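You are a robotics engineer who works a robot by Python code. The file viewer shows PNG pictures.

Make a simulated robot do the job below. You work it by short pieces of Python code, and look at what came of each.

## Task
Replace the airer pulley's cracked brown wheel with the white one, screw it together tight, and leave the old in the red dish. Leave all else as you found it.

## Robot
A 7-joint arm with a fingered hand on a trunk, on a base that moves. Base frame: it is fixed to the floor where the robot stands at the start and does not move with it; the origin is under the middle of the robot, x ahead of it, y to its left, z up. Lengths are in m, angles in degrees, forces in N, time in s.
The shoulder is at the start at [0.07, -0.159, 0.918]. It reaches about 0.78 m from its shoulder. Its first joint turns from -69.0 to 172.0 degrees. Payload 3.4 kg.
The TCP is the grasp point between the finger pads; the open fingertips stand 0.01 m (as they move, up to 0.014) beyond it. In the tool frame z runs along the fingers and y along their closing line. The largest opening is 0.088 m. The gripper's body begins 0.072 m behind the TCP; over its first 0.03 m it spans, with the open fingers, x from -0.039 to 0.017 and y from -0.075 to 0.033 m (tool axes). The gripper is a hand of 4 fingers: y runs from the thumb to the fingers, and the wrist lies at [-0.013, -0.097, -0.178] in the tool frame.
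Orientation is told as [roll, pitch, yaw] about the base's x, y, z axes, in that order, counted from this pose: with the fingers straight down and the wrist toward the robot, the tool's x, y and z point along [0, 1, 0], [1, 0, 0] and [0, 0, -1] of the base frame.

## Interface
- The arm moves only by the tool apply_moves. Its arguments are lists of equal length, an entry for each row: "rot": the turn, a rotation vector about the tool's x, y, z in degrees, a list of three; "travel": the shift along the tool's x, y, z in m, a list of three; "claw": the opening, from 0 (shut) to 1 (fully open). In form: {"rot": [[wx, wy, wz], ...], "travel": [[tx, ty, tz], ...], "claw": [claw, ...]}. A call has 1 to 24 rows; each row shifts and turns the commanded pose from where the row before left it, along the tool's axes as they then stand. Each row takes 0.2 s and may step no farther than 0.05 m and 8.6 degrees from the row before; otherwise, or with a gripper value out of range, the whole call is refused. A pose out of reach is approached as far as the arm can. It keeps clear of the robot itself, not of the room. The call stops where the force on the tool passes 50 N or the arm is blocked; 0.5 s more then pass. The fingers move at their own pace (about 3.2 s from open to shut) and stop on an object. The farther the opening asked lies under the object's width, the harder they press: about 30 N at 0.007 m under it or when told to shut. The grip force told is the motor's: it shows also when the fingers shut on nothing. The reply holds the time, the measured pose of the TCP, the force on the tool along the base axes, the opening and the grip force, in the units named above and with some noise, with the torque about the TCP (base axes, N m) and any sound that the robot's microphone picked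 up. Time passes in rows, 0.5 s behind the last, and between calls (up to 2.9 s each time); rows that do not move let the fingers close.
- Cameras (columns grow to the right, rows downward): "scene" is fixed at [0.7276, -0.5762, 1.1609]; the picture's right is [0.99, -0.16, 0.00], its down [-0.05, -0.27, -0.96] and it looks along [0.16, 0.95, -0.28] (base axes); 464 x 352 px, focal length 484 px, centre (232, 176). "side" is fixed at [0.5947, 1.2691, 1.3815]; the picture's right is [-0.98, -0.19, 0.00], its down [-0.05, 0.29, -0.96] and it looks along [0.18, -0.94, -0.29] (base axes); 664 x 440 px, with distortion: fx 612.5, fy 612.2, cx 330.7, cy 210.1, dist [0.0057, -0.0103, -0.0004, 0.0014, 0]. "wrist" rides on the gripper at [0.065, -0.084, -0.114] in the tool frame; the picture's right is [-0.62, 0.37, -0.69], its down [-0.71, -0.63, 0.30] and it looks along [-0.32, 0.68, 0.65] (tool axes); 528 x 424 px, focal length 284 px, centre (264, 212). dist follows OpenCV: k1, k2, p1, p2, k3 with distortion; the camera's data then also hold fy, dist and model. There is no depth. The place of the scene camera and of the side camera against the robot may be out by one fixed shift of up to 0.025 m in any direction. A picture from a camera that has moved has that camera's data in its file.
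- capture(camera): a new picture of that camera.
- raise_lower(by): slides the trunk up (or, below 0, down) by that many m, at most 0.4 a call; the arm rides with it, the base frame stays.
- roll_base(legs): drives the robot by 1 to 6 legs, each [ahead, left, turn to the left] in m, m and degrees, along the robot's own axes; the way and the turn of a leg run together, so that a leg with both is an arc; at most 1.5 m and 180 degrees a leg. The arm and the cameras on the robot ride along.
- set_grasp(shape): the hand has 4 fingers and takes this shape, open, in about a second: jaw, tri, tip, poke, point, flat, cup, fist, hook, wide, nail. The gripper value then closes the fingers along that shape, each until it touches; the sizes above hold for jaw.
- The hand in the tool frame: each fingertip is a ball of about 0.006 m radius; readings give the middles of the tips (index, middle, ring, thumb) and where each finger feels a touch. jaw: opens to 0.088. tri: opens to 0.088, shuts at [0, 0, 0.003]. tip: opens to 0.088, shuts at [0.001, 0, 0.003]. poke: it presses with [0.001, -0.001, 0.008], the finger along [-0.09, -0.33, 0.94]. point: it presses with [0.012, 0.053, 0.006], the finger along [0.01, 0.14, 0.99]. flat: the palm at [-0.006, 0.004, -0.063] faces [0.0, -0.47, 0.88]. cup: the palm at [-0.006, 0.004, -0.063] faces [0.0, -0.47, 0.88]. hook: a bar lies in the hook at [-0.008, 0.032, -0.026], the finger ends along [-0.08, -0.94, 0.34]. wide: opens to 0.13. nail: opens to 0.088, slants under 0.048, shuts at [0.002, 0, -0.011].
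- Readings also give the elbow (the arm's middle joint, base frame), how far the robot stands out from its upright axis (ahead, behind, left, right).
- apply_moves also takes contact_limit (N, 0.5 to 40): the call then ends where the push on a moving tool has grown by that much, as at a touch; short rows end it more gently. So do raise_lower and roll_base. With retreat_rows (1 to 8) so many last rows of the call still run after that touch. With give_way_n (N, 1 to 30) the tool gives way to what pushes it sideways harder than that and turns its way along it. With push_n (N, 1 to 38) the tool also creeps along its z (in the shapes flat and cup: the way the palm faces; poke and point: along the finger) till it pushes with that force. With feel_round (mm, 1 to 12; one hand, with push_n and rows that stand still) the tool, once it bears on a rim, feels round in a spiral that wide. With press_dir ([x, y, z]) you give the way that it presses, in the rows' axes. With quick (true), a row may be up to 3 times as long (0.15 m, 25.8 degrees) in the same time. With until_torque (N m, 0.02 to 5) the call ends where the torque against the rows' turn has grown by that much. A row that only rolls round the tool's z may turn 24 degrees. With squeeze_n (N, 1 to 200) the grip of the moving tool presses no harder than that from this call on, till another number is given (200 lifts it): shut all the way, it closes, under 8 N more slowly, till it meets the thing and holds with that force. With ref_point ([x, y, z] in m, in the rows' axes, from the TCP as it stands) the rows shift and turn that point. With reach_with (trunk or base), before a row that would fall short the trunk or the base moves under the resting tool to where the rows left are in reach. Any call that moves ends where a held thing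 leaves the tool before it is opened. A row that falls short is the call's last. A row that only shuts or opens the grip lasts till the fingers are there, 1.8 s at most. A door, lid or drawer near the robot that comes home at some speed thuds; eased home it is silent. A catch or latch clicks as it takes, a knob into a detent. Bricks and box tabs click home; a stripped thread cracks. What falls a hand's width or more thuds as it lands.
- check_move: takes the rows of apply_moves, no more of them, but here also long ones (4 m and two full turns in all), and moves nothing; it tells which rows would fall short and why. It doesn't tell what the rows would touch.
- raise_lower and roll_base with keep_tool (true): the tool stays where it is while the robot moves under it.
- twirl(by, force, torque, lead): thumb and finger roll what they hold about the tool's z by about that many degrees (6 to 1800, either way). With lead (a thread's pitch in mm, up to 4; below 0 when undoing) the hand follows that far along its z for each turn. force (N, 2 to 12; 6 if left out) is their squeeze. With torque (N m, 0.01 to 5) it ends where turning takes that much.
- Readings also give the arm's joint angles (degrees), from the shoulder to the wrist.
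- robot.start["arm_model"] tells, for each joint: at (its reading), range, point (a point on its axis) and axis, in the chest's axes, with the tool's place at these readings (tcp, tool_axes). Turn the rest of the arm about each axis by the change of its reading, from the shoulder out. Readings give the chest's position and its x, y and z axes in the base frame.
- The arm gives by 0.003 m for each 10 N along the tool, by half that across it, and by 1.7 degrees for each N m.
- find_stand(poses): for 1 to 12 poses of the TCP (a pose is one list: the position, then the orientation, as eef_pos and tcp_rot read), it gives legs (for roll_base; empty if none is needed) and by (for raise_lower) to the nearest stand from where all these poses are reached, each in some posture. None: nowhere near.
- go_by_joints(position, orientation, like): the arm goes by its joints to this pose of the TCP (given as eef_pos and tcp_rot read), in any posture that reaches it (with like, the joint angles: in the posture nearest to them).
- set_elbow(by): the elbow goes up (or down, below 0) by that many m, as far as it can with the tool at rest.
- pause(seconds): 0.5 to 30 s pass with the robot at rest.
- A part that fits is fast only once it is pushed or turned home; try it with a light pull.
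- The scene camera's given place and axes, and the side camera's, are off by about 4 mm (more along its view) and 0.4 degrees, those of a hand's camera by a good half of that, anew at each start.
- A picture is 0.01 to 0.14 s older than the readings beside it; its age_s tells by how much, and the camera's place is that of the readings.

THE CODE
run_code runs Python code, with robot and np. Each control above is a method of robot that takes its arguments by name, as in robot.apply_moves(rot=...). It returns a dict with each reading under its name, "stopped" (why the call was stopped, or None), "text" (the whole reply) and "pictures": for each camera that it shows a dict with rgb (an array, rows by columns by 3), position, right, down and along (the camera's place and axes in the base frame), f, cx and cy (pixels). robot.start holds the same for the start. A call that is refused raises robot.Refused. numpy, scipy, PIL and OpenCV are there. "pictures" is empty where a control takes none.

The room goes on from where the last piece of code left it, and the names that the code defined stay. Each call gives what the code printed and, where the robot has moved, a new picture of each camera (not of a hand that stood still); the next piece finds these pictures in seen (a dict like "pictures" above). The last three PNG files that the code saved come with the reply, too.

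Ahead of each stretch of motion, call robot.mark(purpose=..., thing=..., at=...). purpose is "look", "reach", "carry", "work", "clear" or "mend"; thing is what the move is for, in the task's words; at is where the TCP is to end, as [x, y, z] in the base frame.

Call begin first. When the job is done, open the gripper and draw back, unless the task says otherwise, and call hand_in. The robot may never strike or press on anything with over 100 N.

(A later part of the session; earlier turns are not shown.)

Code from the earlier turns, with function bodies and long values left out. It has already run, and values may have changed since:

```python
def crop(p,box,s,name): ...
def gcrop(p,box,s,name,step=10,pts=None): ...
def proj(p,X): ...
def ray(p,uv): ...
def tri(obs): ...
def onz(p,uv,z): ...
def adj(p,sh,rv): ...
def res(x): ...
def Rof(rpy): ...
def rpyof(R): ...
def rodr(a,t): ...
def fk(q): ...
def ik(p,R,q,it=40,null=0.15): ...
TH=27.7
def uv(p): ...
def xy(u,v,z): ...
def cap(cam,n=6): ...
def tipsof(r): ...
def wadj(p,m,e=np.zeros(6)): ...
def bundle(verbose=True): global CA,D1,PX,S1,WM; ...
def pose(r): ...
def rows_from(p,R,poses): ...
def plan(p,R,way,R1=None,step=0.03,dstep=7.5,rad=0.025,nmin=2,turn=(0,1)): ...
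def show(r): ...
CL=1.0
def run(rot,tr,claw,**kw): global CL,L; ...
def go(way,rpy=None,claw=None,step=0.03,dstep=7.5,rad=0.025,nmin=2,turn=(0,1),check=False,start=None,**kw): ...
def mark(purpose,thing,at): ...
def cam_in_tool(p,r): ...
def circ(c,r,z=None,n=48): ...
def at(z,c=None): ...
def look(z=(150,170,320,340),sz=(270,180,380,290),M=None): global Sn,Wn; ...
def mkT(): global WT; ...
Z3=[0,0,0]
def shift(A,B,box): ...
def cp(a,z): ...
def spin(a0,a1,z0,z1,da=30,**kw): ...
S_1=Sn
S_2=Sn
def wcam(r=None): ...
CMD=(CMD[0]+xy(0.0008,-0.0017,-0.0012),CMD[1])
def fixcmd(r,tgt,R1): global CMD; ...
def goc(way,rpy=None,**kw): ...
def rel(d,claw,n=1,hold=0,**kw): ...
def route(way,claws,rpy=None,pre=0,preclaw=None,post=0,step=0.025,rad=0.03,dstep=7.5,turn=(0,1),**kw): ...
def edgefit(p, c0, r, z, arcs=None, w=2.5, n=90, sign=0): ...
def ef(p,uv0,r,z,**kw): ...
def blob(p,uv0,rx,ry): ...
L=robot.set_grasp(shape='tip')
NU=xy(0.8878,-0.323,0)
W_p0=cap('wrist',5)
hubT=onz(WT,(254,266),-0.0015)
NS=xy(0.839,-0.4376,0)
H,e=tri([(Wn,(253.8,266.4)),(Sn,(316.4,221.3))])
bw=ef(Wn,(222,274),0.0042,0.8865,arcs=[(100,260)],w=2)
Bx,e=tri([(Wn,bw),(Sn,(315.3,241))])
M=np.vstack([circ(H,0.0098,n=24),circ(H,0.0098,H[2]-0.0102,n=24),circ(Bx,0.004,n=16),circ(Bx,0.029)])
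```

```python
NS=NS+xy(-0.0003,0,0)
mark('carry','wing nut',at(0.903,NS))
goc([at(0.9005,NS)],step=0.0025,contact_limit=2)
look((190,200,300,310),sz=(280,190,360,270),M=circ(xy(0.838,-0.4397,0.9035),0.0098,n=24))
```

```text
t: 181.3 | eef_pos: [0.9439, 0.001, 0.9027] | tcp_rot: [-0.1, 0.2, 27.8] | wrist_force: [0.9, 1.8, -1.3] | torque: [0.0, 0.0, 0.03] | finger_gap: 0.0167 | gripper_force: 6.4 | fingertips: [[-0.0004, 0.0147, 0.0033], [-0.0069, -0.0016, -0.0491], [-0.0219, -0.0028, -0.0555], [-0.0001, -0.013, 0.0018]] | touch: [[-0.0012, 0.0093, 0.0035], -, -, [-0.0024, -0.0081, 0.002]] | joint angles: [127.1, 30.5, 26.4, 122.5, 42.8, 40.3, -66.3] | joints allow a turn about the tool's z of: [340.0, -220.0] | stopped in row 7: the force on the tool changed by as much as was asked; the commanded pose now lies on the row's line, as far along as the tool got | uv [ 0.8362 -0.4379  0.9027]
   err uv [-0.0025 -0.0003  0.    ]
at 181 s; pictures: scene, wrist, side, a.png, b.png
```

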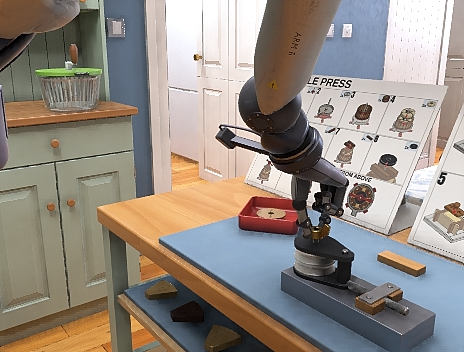

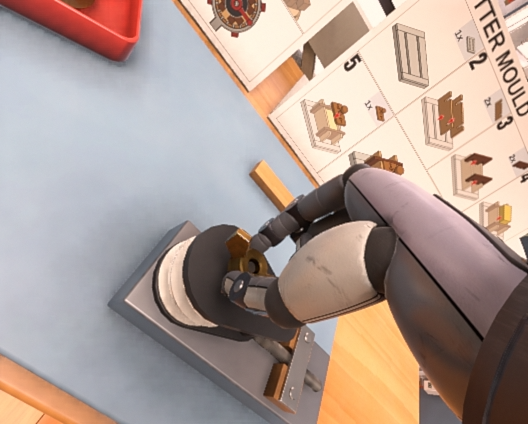

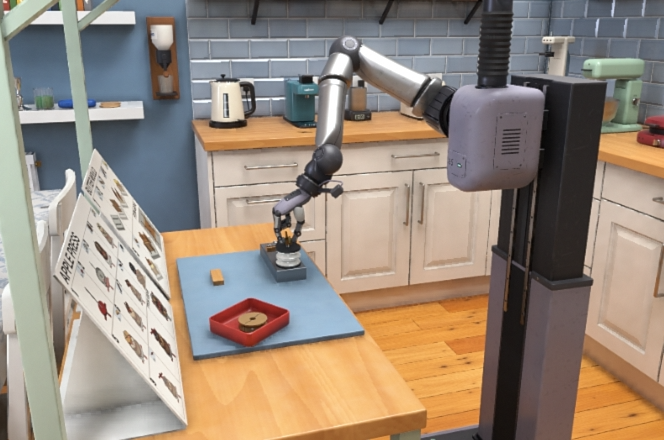

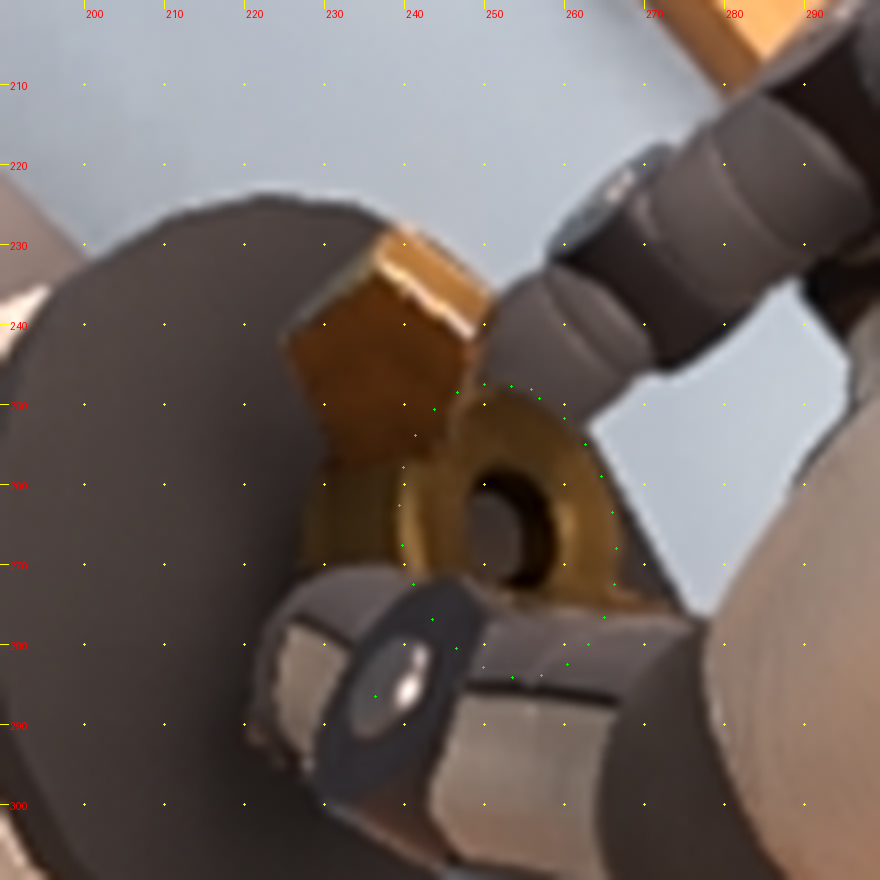

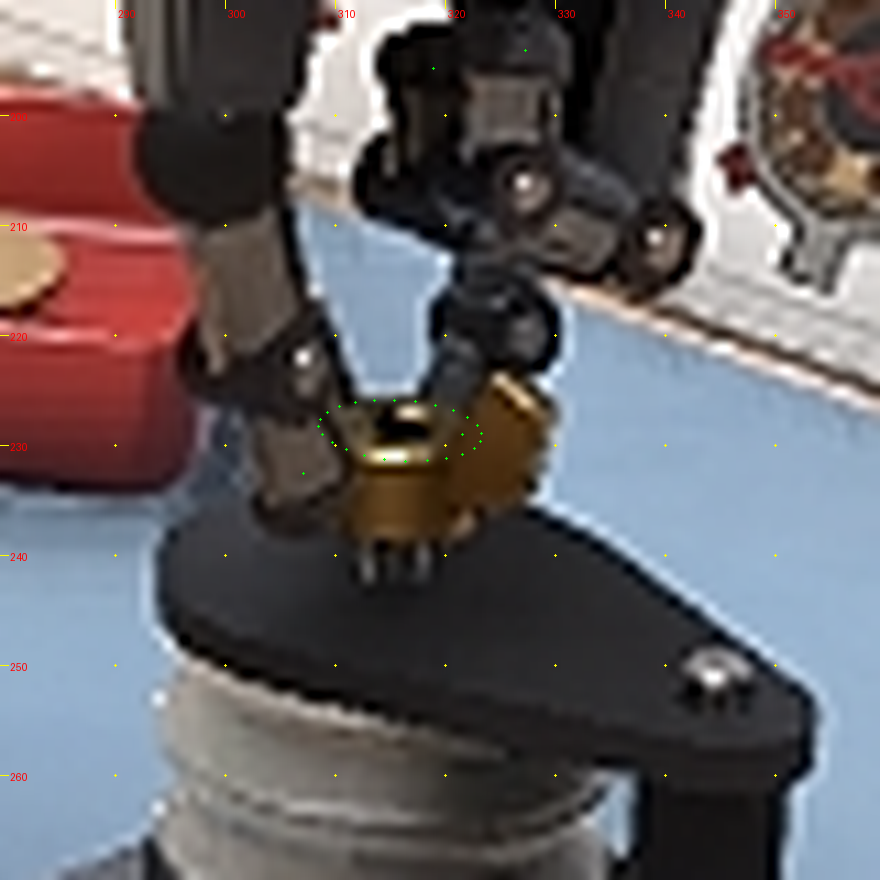

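```python
S_on=Sn
mark('work','wing nut',at(0.9025,NS))
angs=[3,7,11]+[12]*6+[11,7,3]
r=run([[0,0,a] for a in angs],[Z3]*len(angs),0.0,ref_point=[-0.0018,-0.0003,0],push_n=2)
look((190,200,300,310),sz=(280,190,360,270),M=circ(xy(0.838,-0.4397,0.9035),0.0098,n=24))
```

```text
t: 184.3 | eef_pos: [0.9484, -0.0013, 0.9025] | tcp_rot: [0.1, 0.0, -86.4] | wrist_force: [5.9, 1.1, 1.6] | torque: [0.01, 0.01, 0.02] | finger_gap: 0.0155 | gripper_force: 7.4 | fingertips: [[0.0, 0.0133, 0.003], [-0.0069, -0.0016, -0.0491], [-0.0219, -0.0028, -0.0555], [0.0008, -0.0127, 0.0017]] | touch: [[0.0001, 0.0104, 0.0036], -, -, [-0.0007, -0.0093, 0.0022]] | joint angles: [108.9, 11.8, 43.7, 83.0, 111.0, 89.8, -10.4] | joints allow a turn about the tool's z of: [220.0, -330.0] | uv [ 0.8391 -0.442   0.9025]
at 184 s; pictures: scene, wrist, side, a.png, b.png
```

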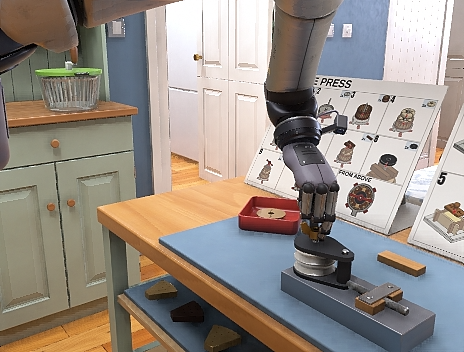

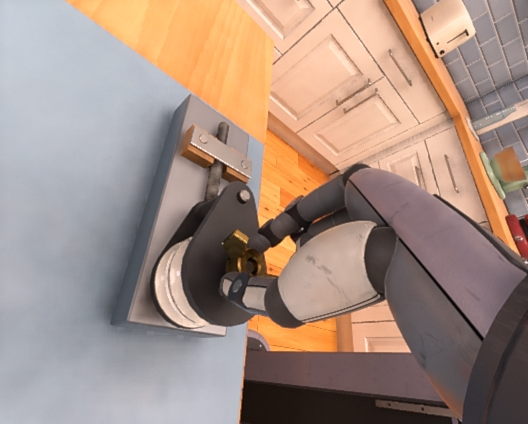

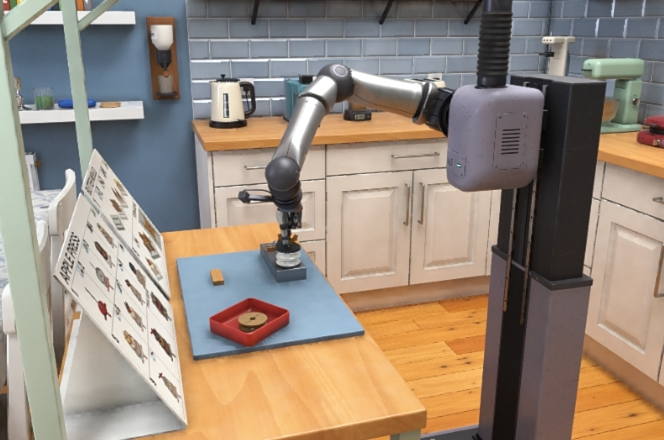

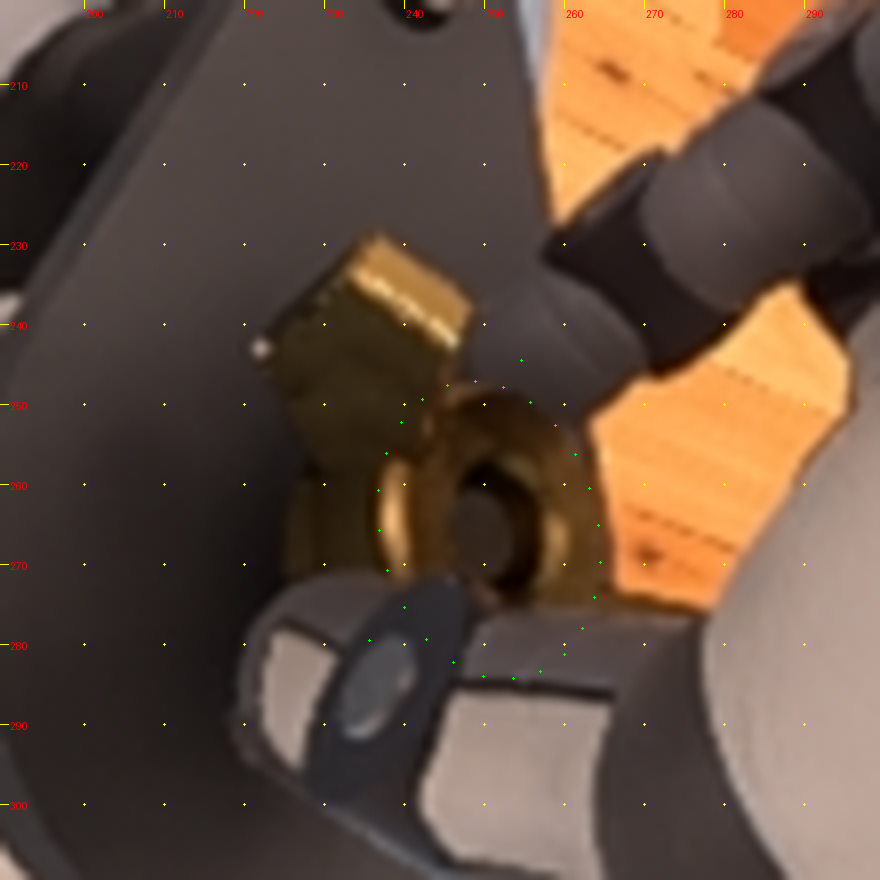

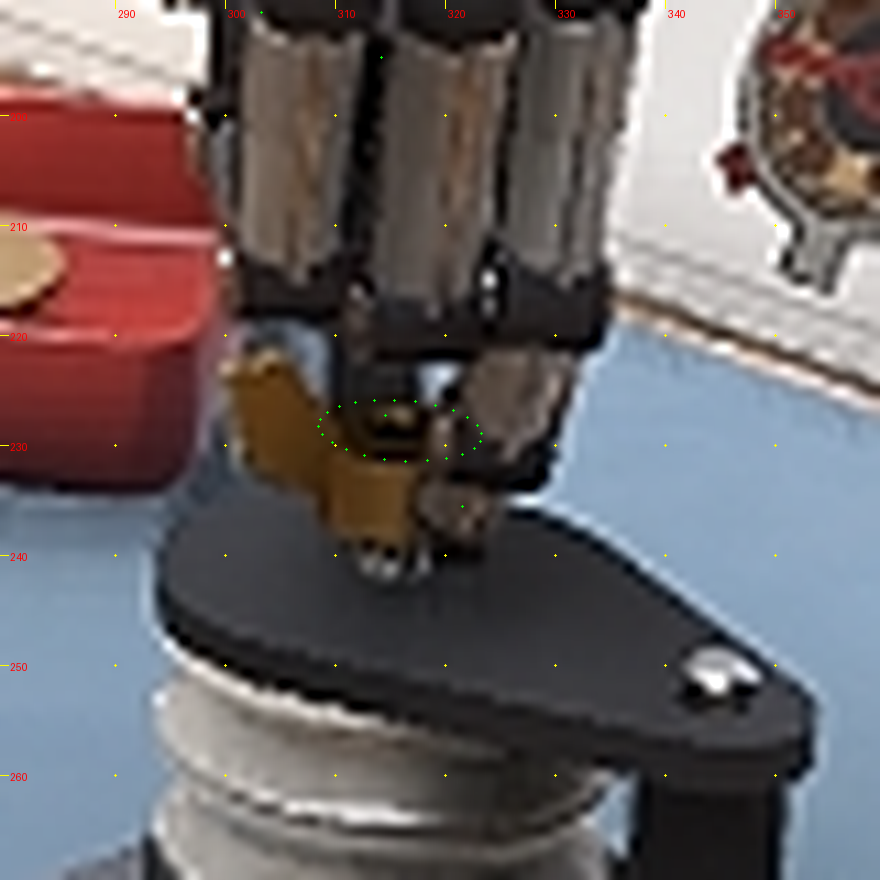

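```python
hp=np.array([-0.0018,-0.0003,0]); R1=Rof([0,0,TH-114]); c=CMD[0]+CMD[1]@hp-R1@hp; CMD=(at(0.9018,c),R1)
mark('clear','wing nut',at(0.94,c))
rel(Z3,0.38,hold=2)
N=xy(0.838,-0.4398,0)
route([at(0.938,c),cp(60,0.935)],0.38,rpy=[0,0,TH-60],step=0.015,rad=0.008,dstep=8.4,turn=(0.35,1))
L=robot.set_grasp(shape='poke'); show(L)
look((150,200,290,340),sz=(280,180,360,260),M=circ(at(0.9035),0.0098,n=24))
```

```text
t: 186.3 | eef_pos: [0.9463, 0.0003, 0.9028] | tcp_rot: [0.1, 0.0, -86.4] | wrist_force: [0.5, -1.1, -0.4] | mean force: [1.52, -0.05, 0.04] | torque: [0.01, 0.03, 0.01] | finger_gap: 0.0343 | gripper_force: 0.0 | fingertips: [[0.0007, 0.0228, 0.0028], [-0.0067, -0.0043, -0.0397], [-0.0216, -0.006, -0.0468], [0.0001, -0.024, 0.0025]] | joint angles: [108.8, 11.8, 43.7, 82.8, 111.1, 89.9, -10.6] | joints allow a turn about the tool's z of: [220.0, -330.0] | uv [ 0.838  -0.4396  0.9028]
t: 189.6 | eef_pos: [0.9534, 0.0111, 0.9381] | tcp_rot: [-0.2, -0.1, -32.4] | wrist_force: [0.3, 0.0, -0.7] | torque: [0.01, -0.06, -0.03] | finger_gap: 0.0343 | gripper_force: 0.1 | fingertips: [[0.0007, 0.0228, 0.0028], [-0.0067, -0.0043, -0.0397], [-0.0216, -0.006, -0.0468], [0.0001, -0.024, 0.0025]] | joint angles: [121.3, 17.8, 42.1, 106.7, 84.7, 75.7, -39.7] | joints allow a turn about the tool's z of: [280.0, -270.0] | uv [ 0.8493 -0.4334  0.9381]
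   err uv [-0.0023 -0.001  -0.0002]
t: 191.2 | eef_pos: [0.9532, 0.0112, 0.9382] | tcp_rot: [-0.1, 0.0, -32.4] | wrist_force: [0.3, 0.7, 0.2] | torque: [-0.02, 0.04, 0.02] | finger_gap: 0.0001 | gripper_force: 0.0 | fingertips: [[0.0001, 0.0036, 0.004], [-0.0085, -0.0033, -0.0361], [-0.022, -0.0057, -0.0423], [0.0104, 0.0009, -0.0335]] | joint angles: [121.3, 17.8, 42.1, 106.7, 84.7, 75.7, -39.7] | uv [ 0.8492 -0.4332  0.9382]
at 191 s; pictures: scene, wrist, side, a.png, b.png
```

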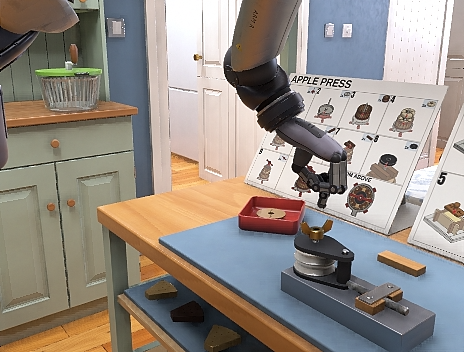

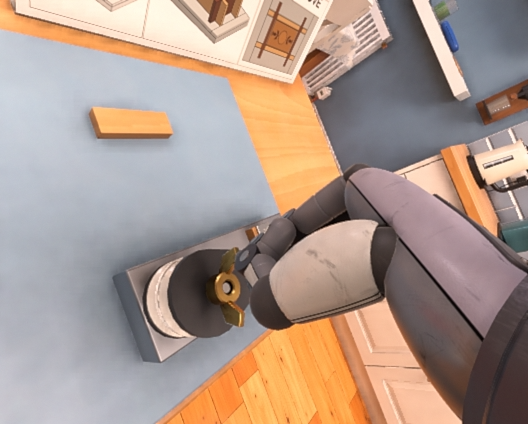

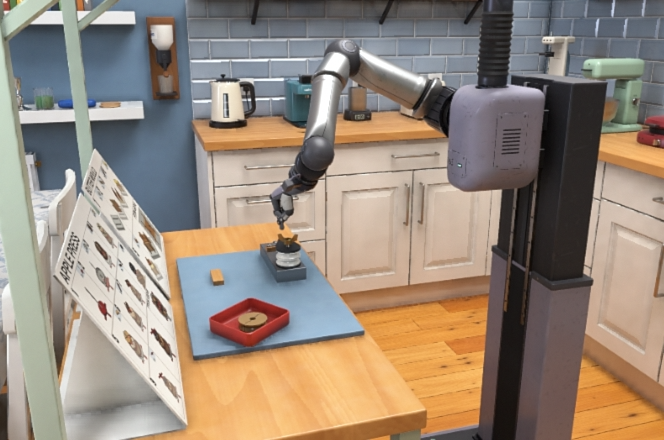

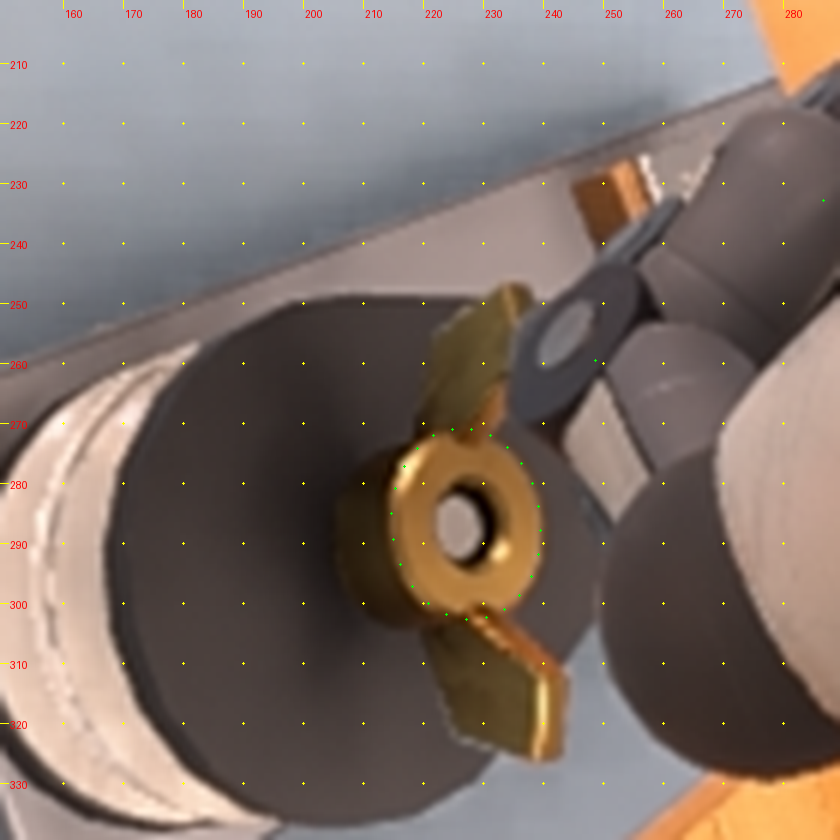

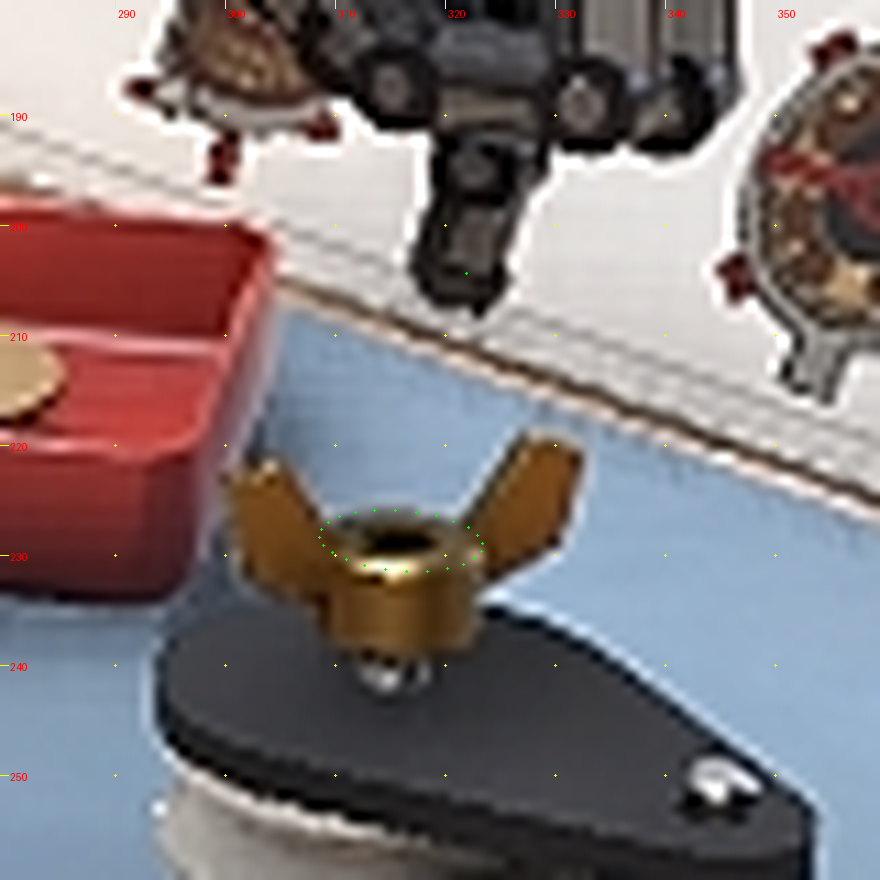

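```python
S_4=Sn
Rk=CMD[1]; off=Rk@np.array([0.002,0.0008,0.003])-xy(0.001,0.0003,0)
mark('reach','wing nut',cp(65,0.908))
route([cp(65,0.925),cp(65,0.908)],CL,step=0.01,rad=0.008)
mark('work','wing nut',cp(-328,0.9068))
r=spin(65,-328,0.908,0.9068,da=20,contact_limit=4.5)
print('err',uv(np.array(L['eef_pos'])-cp(-328,0.9068)))
look((150,200,290,340),sz=(280,190,360,270),M=circ(at(0.9035),0.0098,n=24))
print(shift(S_4,Sn,(298,220,319,233)),shift(S_4,Sn,(276,262,310,300)))
```

```text
t: 192.6 | eef_pos: [0.9516, 0.0145, 0.9106] | tcp_rot: [0.0, 0.0, -32.4] | wrist_force: [0.6, 0.3, 0.7] | torque: [0.01, 0.03, -0.05] | finger_gap: 0.0001 | gripper_force: 0.2 | fingertips: [[0.0022, 0.0011, 0.0029], [-0.0072, -0.003, -0.04], [-0.0212, -0.0068, -0.0464], [0.0051, -0.0025, -0.0347]] | joint angles: [117.4, 15.8, 40.9, 104.9, 82.4, 73.9, -37.0] | joints allow a turn about the tool's z of: [280.0, -270.0] | uv [ 0.8493 -0.4295  0.9106]
   err uv [-0.0027 -0.0012 -0.0004]
t: 198.3 | eef_pos: [0.9577, 0.0074, 0.9101] | tcp_rot: [-0.1, 0.0, -32.4] | wrist_force: [-0.1, 0.1, 0.1] | torque: [0.01, 0.01, 0.03] | finger_gap: 0.0001 | gripper_force: 0.0 | fingertips: [[0.0017, 0.0008, 0.0035], [-0.0072, -0.003, -0.04], [-0.0212, -0.0068, -0.0464], [0.0047, -0.003, -0.0357]] | joint angles: [118.0, 17.1, 39.8, 105.4, 81.9, 73.1, -37.7] | joints allow a turn about the tool's z of: [280.0, -270.0] | uv [ 0.8514 -0.4386  0.9101]
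err [-0.0044 -0.0002  0.0003]
(0.904, array([-0.6117,  0.2724])) (0.998, array([-0.0145,  0.0128]))
at 198 s; pictures: scene, wrist, side, a.png, b.png
```

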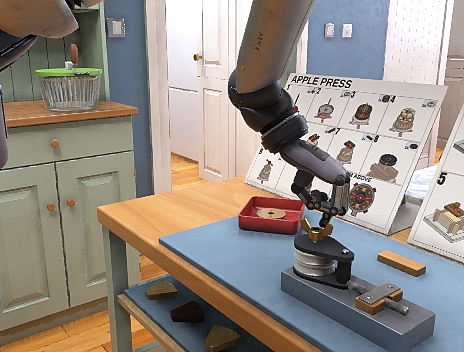

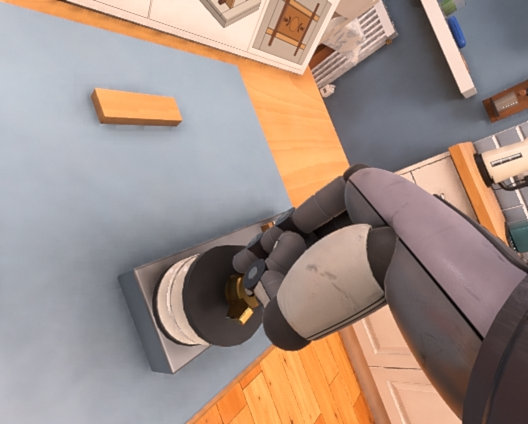

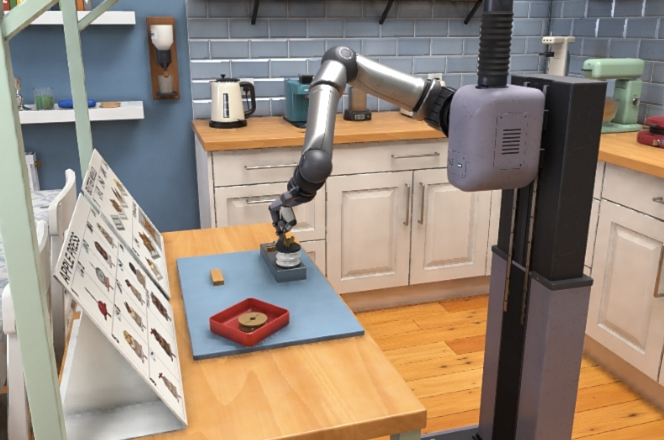

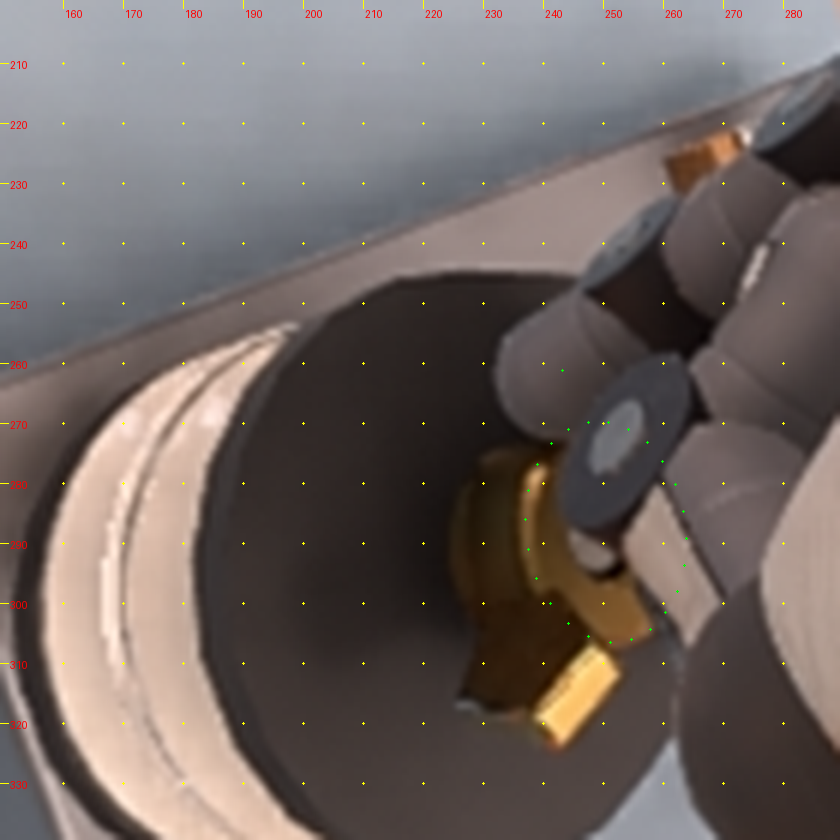

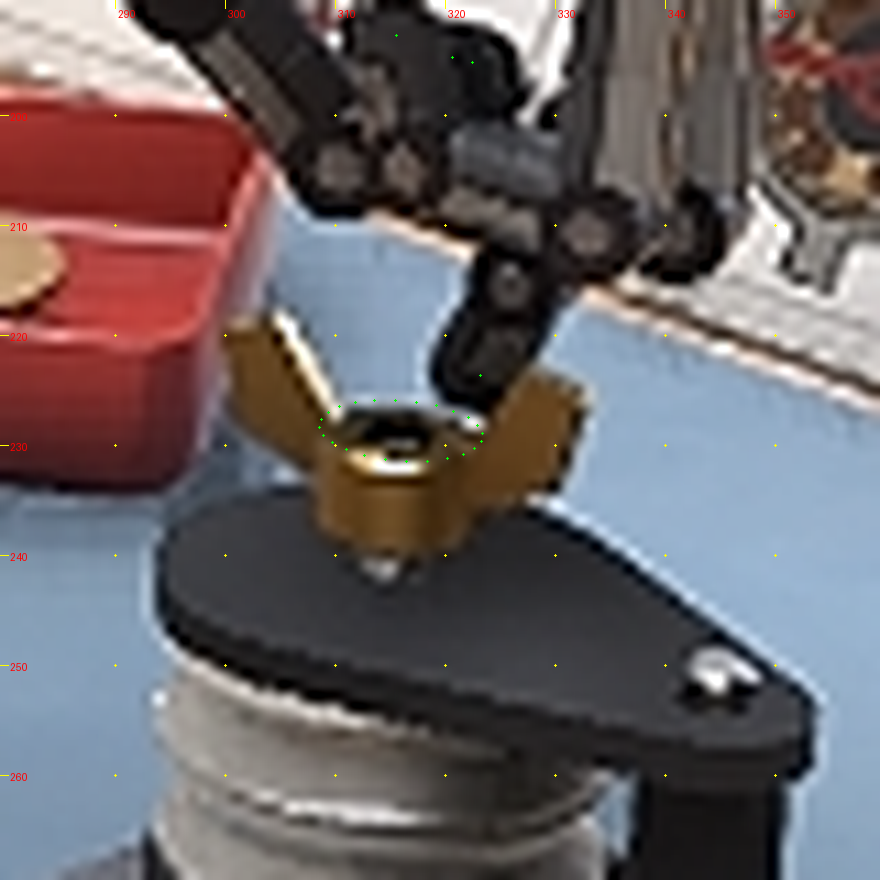

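```python
S_5=Sn
p0=cp(-328,0.9068)
off=off-xy(0.0028,0.0004,0); RAD=0.018
def spin2(p0,a0,a1,z0,z1,da=30,**kw):
    n=int(np.ceil(abs(a1-a0)/da))
    ps=[(cp(a,z),Rk) for a,z in zip(np.linspace(a0,a1,n+1)[1:],np.linspace(z0,z1,n+1)[1:])]
    rot,tr=rows_from(p0,Rk,ps); r=run(rot,tr,CL,**kw)
    t=tipsof(r)[0]-N; print('tip r,ang,z',np.hypot(*t[:2]),np.degrees(np.arctan2(t[1],t[0])),t[2],'asked',(a1+180)%360-180); return r
mark('work','wing nut',cp(-1048,0.904))
r=spin2(p0,-328,-1048,0.9064,0.904,da=30)
look((150,200,290,340),sz=(280,190,360,270),M=circ(at(0.900),0.0098,n=24))
print(shift(S_4,Sn,(276,262,310,300)))
```

```text
t: 203.7 | eef_pos: [0.9605, 0.0123, 0.9081] | tcp_rot: [-0.1, 0.0, -32.4] | wrist_force: [-0.3, 1.9, 1.4] | torque: [-0.04, 0.0, -0.02] | finger_gap: 0.0001 | gripper_force: 0.0 | fingertips: [[0.0011, -0.0035, 0.0007], [-0.0072, -0.003, -0.04], [-0.0212, -0.0068, -0.0464], [0.0047, -0.003, -0.0357]] | touch: [[-0.0003, 0.007, -0.0084], -, -, -] | joint angles: [117.1, 16.1, 39.6, 103.7, 82.1, 72.6, -38.1] | joints allow a turn about the tool's z of: [280.0, -270.0] | uv [ 0.8561 -0.4356  0.9081]
tip r,ang,z 0.019015476798943668 51.888570760644484 0.9073980812049582 asked 32
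(0.998, array([0.0283, 0.0168]))
at 204 s; pictures: scene, wrist, side, a.png, b.png
```

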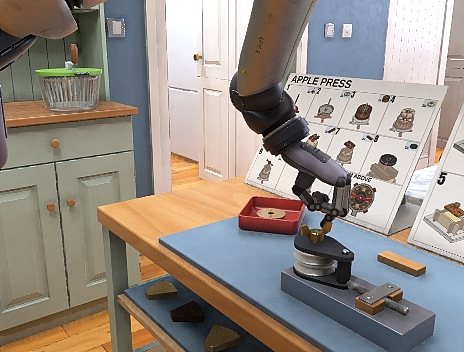

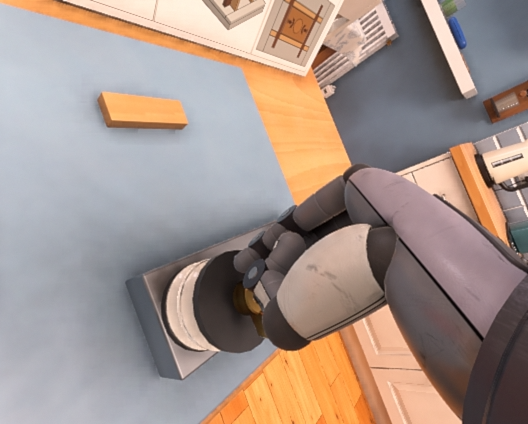

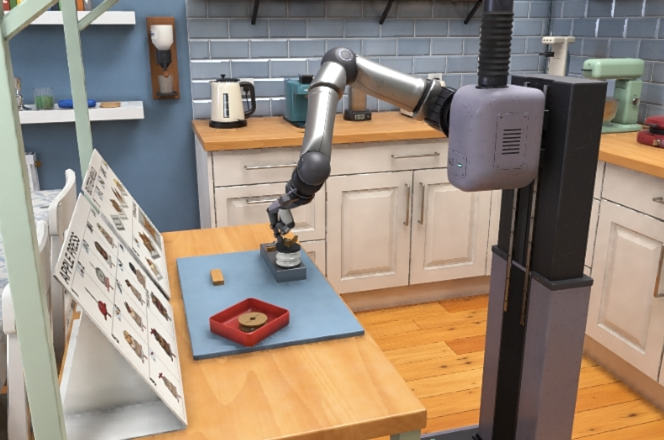

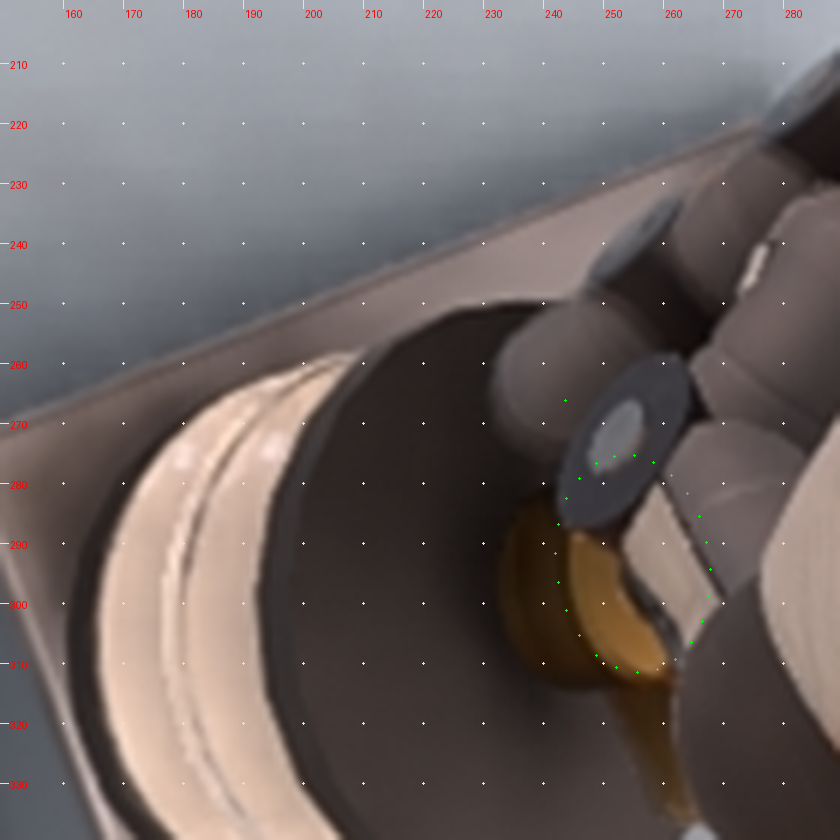

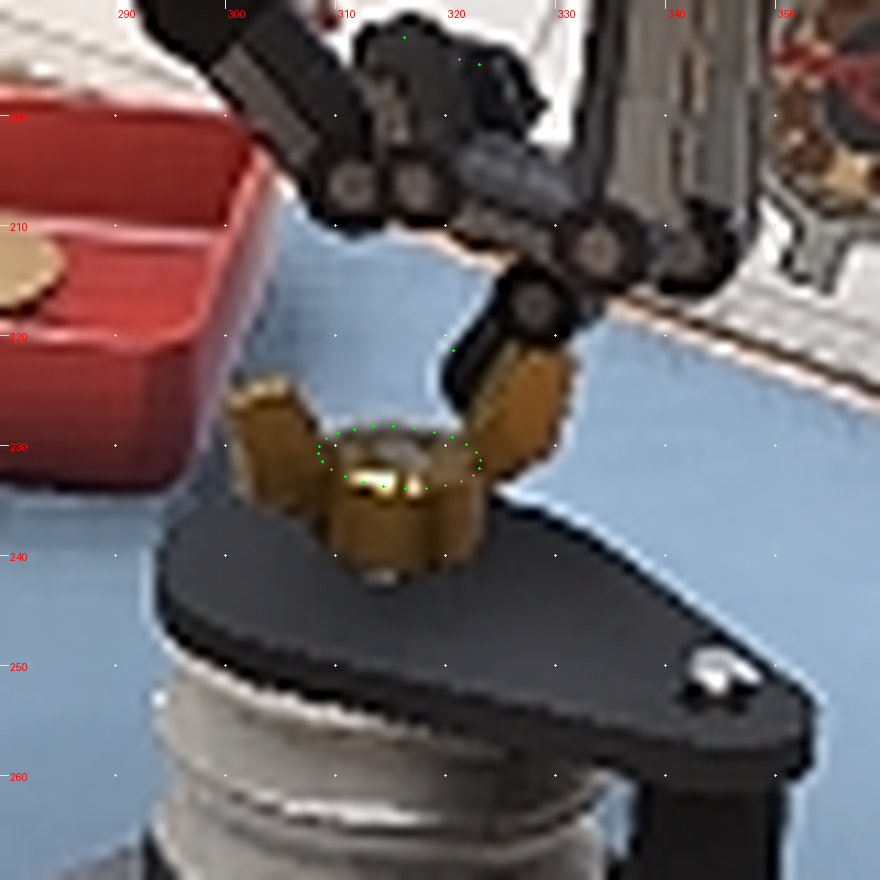

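```python
print(shift(S_1,Sn,(300,221,319,234)),shift(S_2,Sn,(300,220,319,233)))
mark('work','wing nut',cp(-1860,0.9008))
r=spin2(cp(-1048,0.904),-1048,-1528,0.904,0.9018,da=30)
if not r['stopped'] and np.linalg.norm(r['wrist_force'])<4:
    r=spin2(cp(-1528,0.9018),-1528,-1888,0.9018,0.9006,da=15,contact_limit=6)
look((150,200,290,340),sz=(280,190,360,270),M=circ(at(0.8973),0.0098,n=24))
print(shift(S_4,Sn,(276,262,310,300)))
```

```text
(0.93, array([-0.4239, -1.1339])) (0.957, array([-0.8628,  0.8665]))
t: 207.9 | eef_pos: [0.9498, -0.0127, 0.9074] | tcp_rot: [0.4, -0.2, -32.6] | wrist_force: [9.2, 9.0, 4.0] | torque: [0.05, 0.0, -0.09] | finger_gap: 0.0001 | gripper_force: 0.1 | fingertips: [[0.0025, -0.0077, -0.0007], [-0.0072, -0.003, -0.04], [-0.0212, -0.0068, -0.0464], [0.0047, -0.003, -0.0357]] | touch: [[0.0, -0.0068, 0.0056], -, -, -] | joint angles: [119.6, 20.1, 38.0, 111.3, 78.8, 72.7, -34.1] | joints allow a turn about the tool's z of: [280.0, -280.0] | uv [ 0.835  -0.4528  0.9074]
tip r,ang,z 0.006816079873362038 -104.80820664333065 0.9080905537054752 asked -88
(0.992, array([-0.1419,  0.3157]))
at 208 s; pictures: scene, wrist, side, a.png, b.png
```

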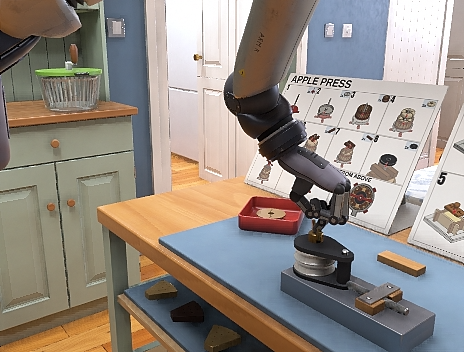

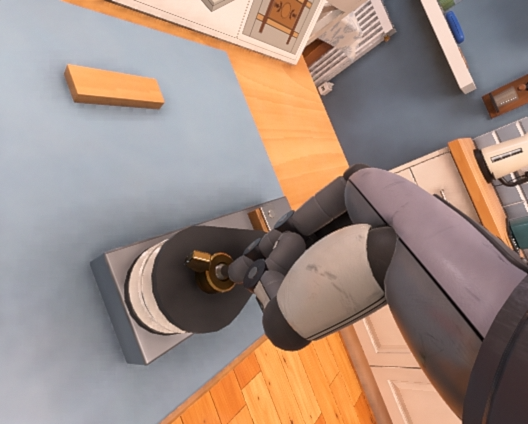

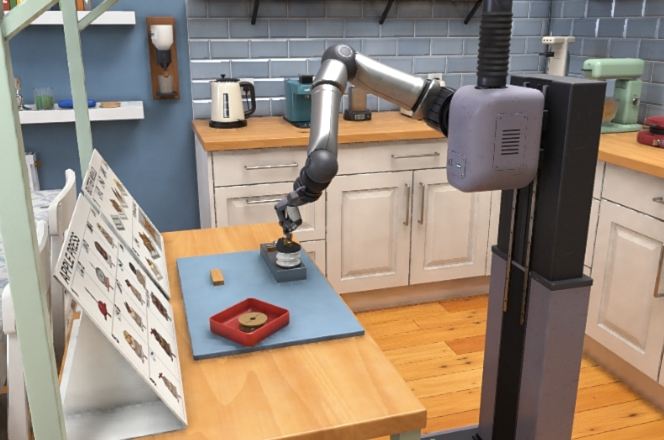

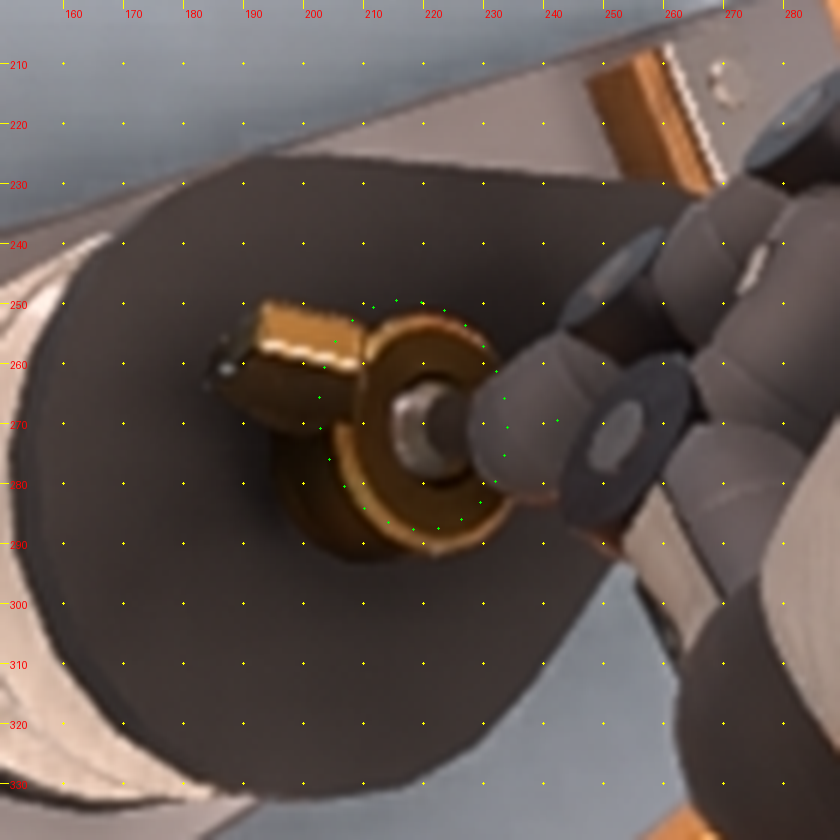

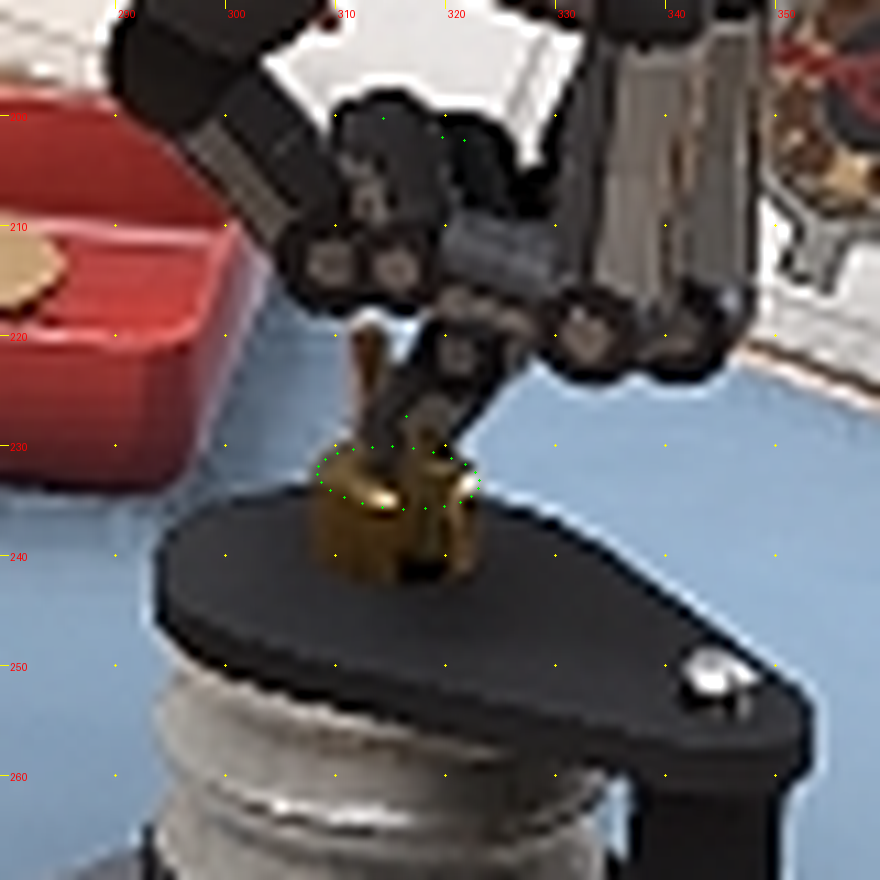

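```python
CMD=(cp(-1528,0.9018),Rk); p0=CMD[0]
off=Rk@np.array([0.002,-0.001,0.003])-xy(0.0035,0.0007,0); RAD=0.0195
mark('mend','wing nut',cp(-40,0.8997))
route([p0+[0.004,0.008,0.008],cp(-35,0.91),cp(-40,0.8997)],CL,step=0.007,rad=0.005)
t=tipsof(L)[0]-N; print('tip r,ang,z',np.hypot(*t[:2]),np.degrees(np.arctan2(t[1],t[0])),t[2])
if np.linalg.norm(L['wrist_force'])<2.5:
    mark('work','wing nut',cp(-400,0.899))
    r=spin2(cp(-40,0.8997),-40,-400,0.8997,0.8988,da=15,contact_limit=5.5)
look((150,200,290,340),sz=(280,190,360,270),M=circ(at(0.8973),0.0098,n=24))
print(shift(S_4,Sn,(276,262,310,300)))
```

```text
t: 209.6 | eef_pos: [0.9623, -0.0126, 0.904] | tcp_rot: [-0.1, 0.1, -32.5] | wrist_force: [-0.1, -0.5, 0.2] | torque: [-0.01, 0.04, 0.01] | finger_gap: 0.0001 | gripper_force: 0.0 | fingertips: [[0.0018, -0.0022, 0.0021], [-0.0072, -0.003, -0.04], [-0.0212, -0.0068, -0.0464], [0.0047, -0.003, -0.0357]] | joint angles: [118.6, 20.0, 37.6, 108.1, 79.2, 71.8, -37.0] | joints allow a turn about the tool's z of: [280.0, -270.0] | uv [ 0.8462 -0.4585  0.904 ]
   err uv [-0.0015  0.0005  0.0013]
tip r,ang,z 0.01805901873566154 -33.785966502272565 0.9019007045330906
t: 214.8 | eef_pos: [0.9618, -0.0112, 0.9033] | tcp_rot: [0.1, 0.0, -32.4] | wrist_force: [1.3, 4.6, -0.2] | torque: [0.0, 0.01, 0.0] | finger_gap: 0.0001 | gripper_force: 0.0 | fingertips: [[0.0007, 0.0036, 0.0041], [-0.0072, -0.003, -0.04], [-0.0212, -0.0068, -0.0464], [0.0047, -0.003, -0.0357]] | touch: [[-0.0021, 0.0032, 0.0028], -, -, -] | joint angles: [118.6, 19.7, 37.6, 108.0, 79.2, 71.6, -36.8] | joints allow a turn about the tool's z of: [280.0, -270.0] | uv [ 0.8464 -0.457   0.9033]
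tip r,ang,z 0.022690297088308213 -33.95484369866893 0.8992012279745116 asked -40
(0.995, array([-0.11  ,  0.1492]))
at 215 s; pictures: scene, wrist, side, a.png, b.png
```

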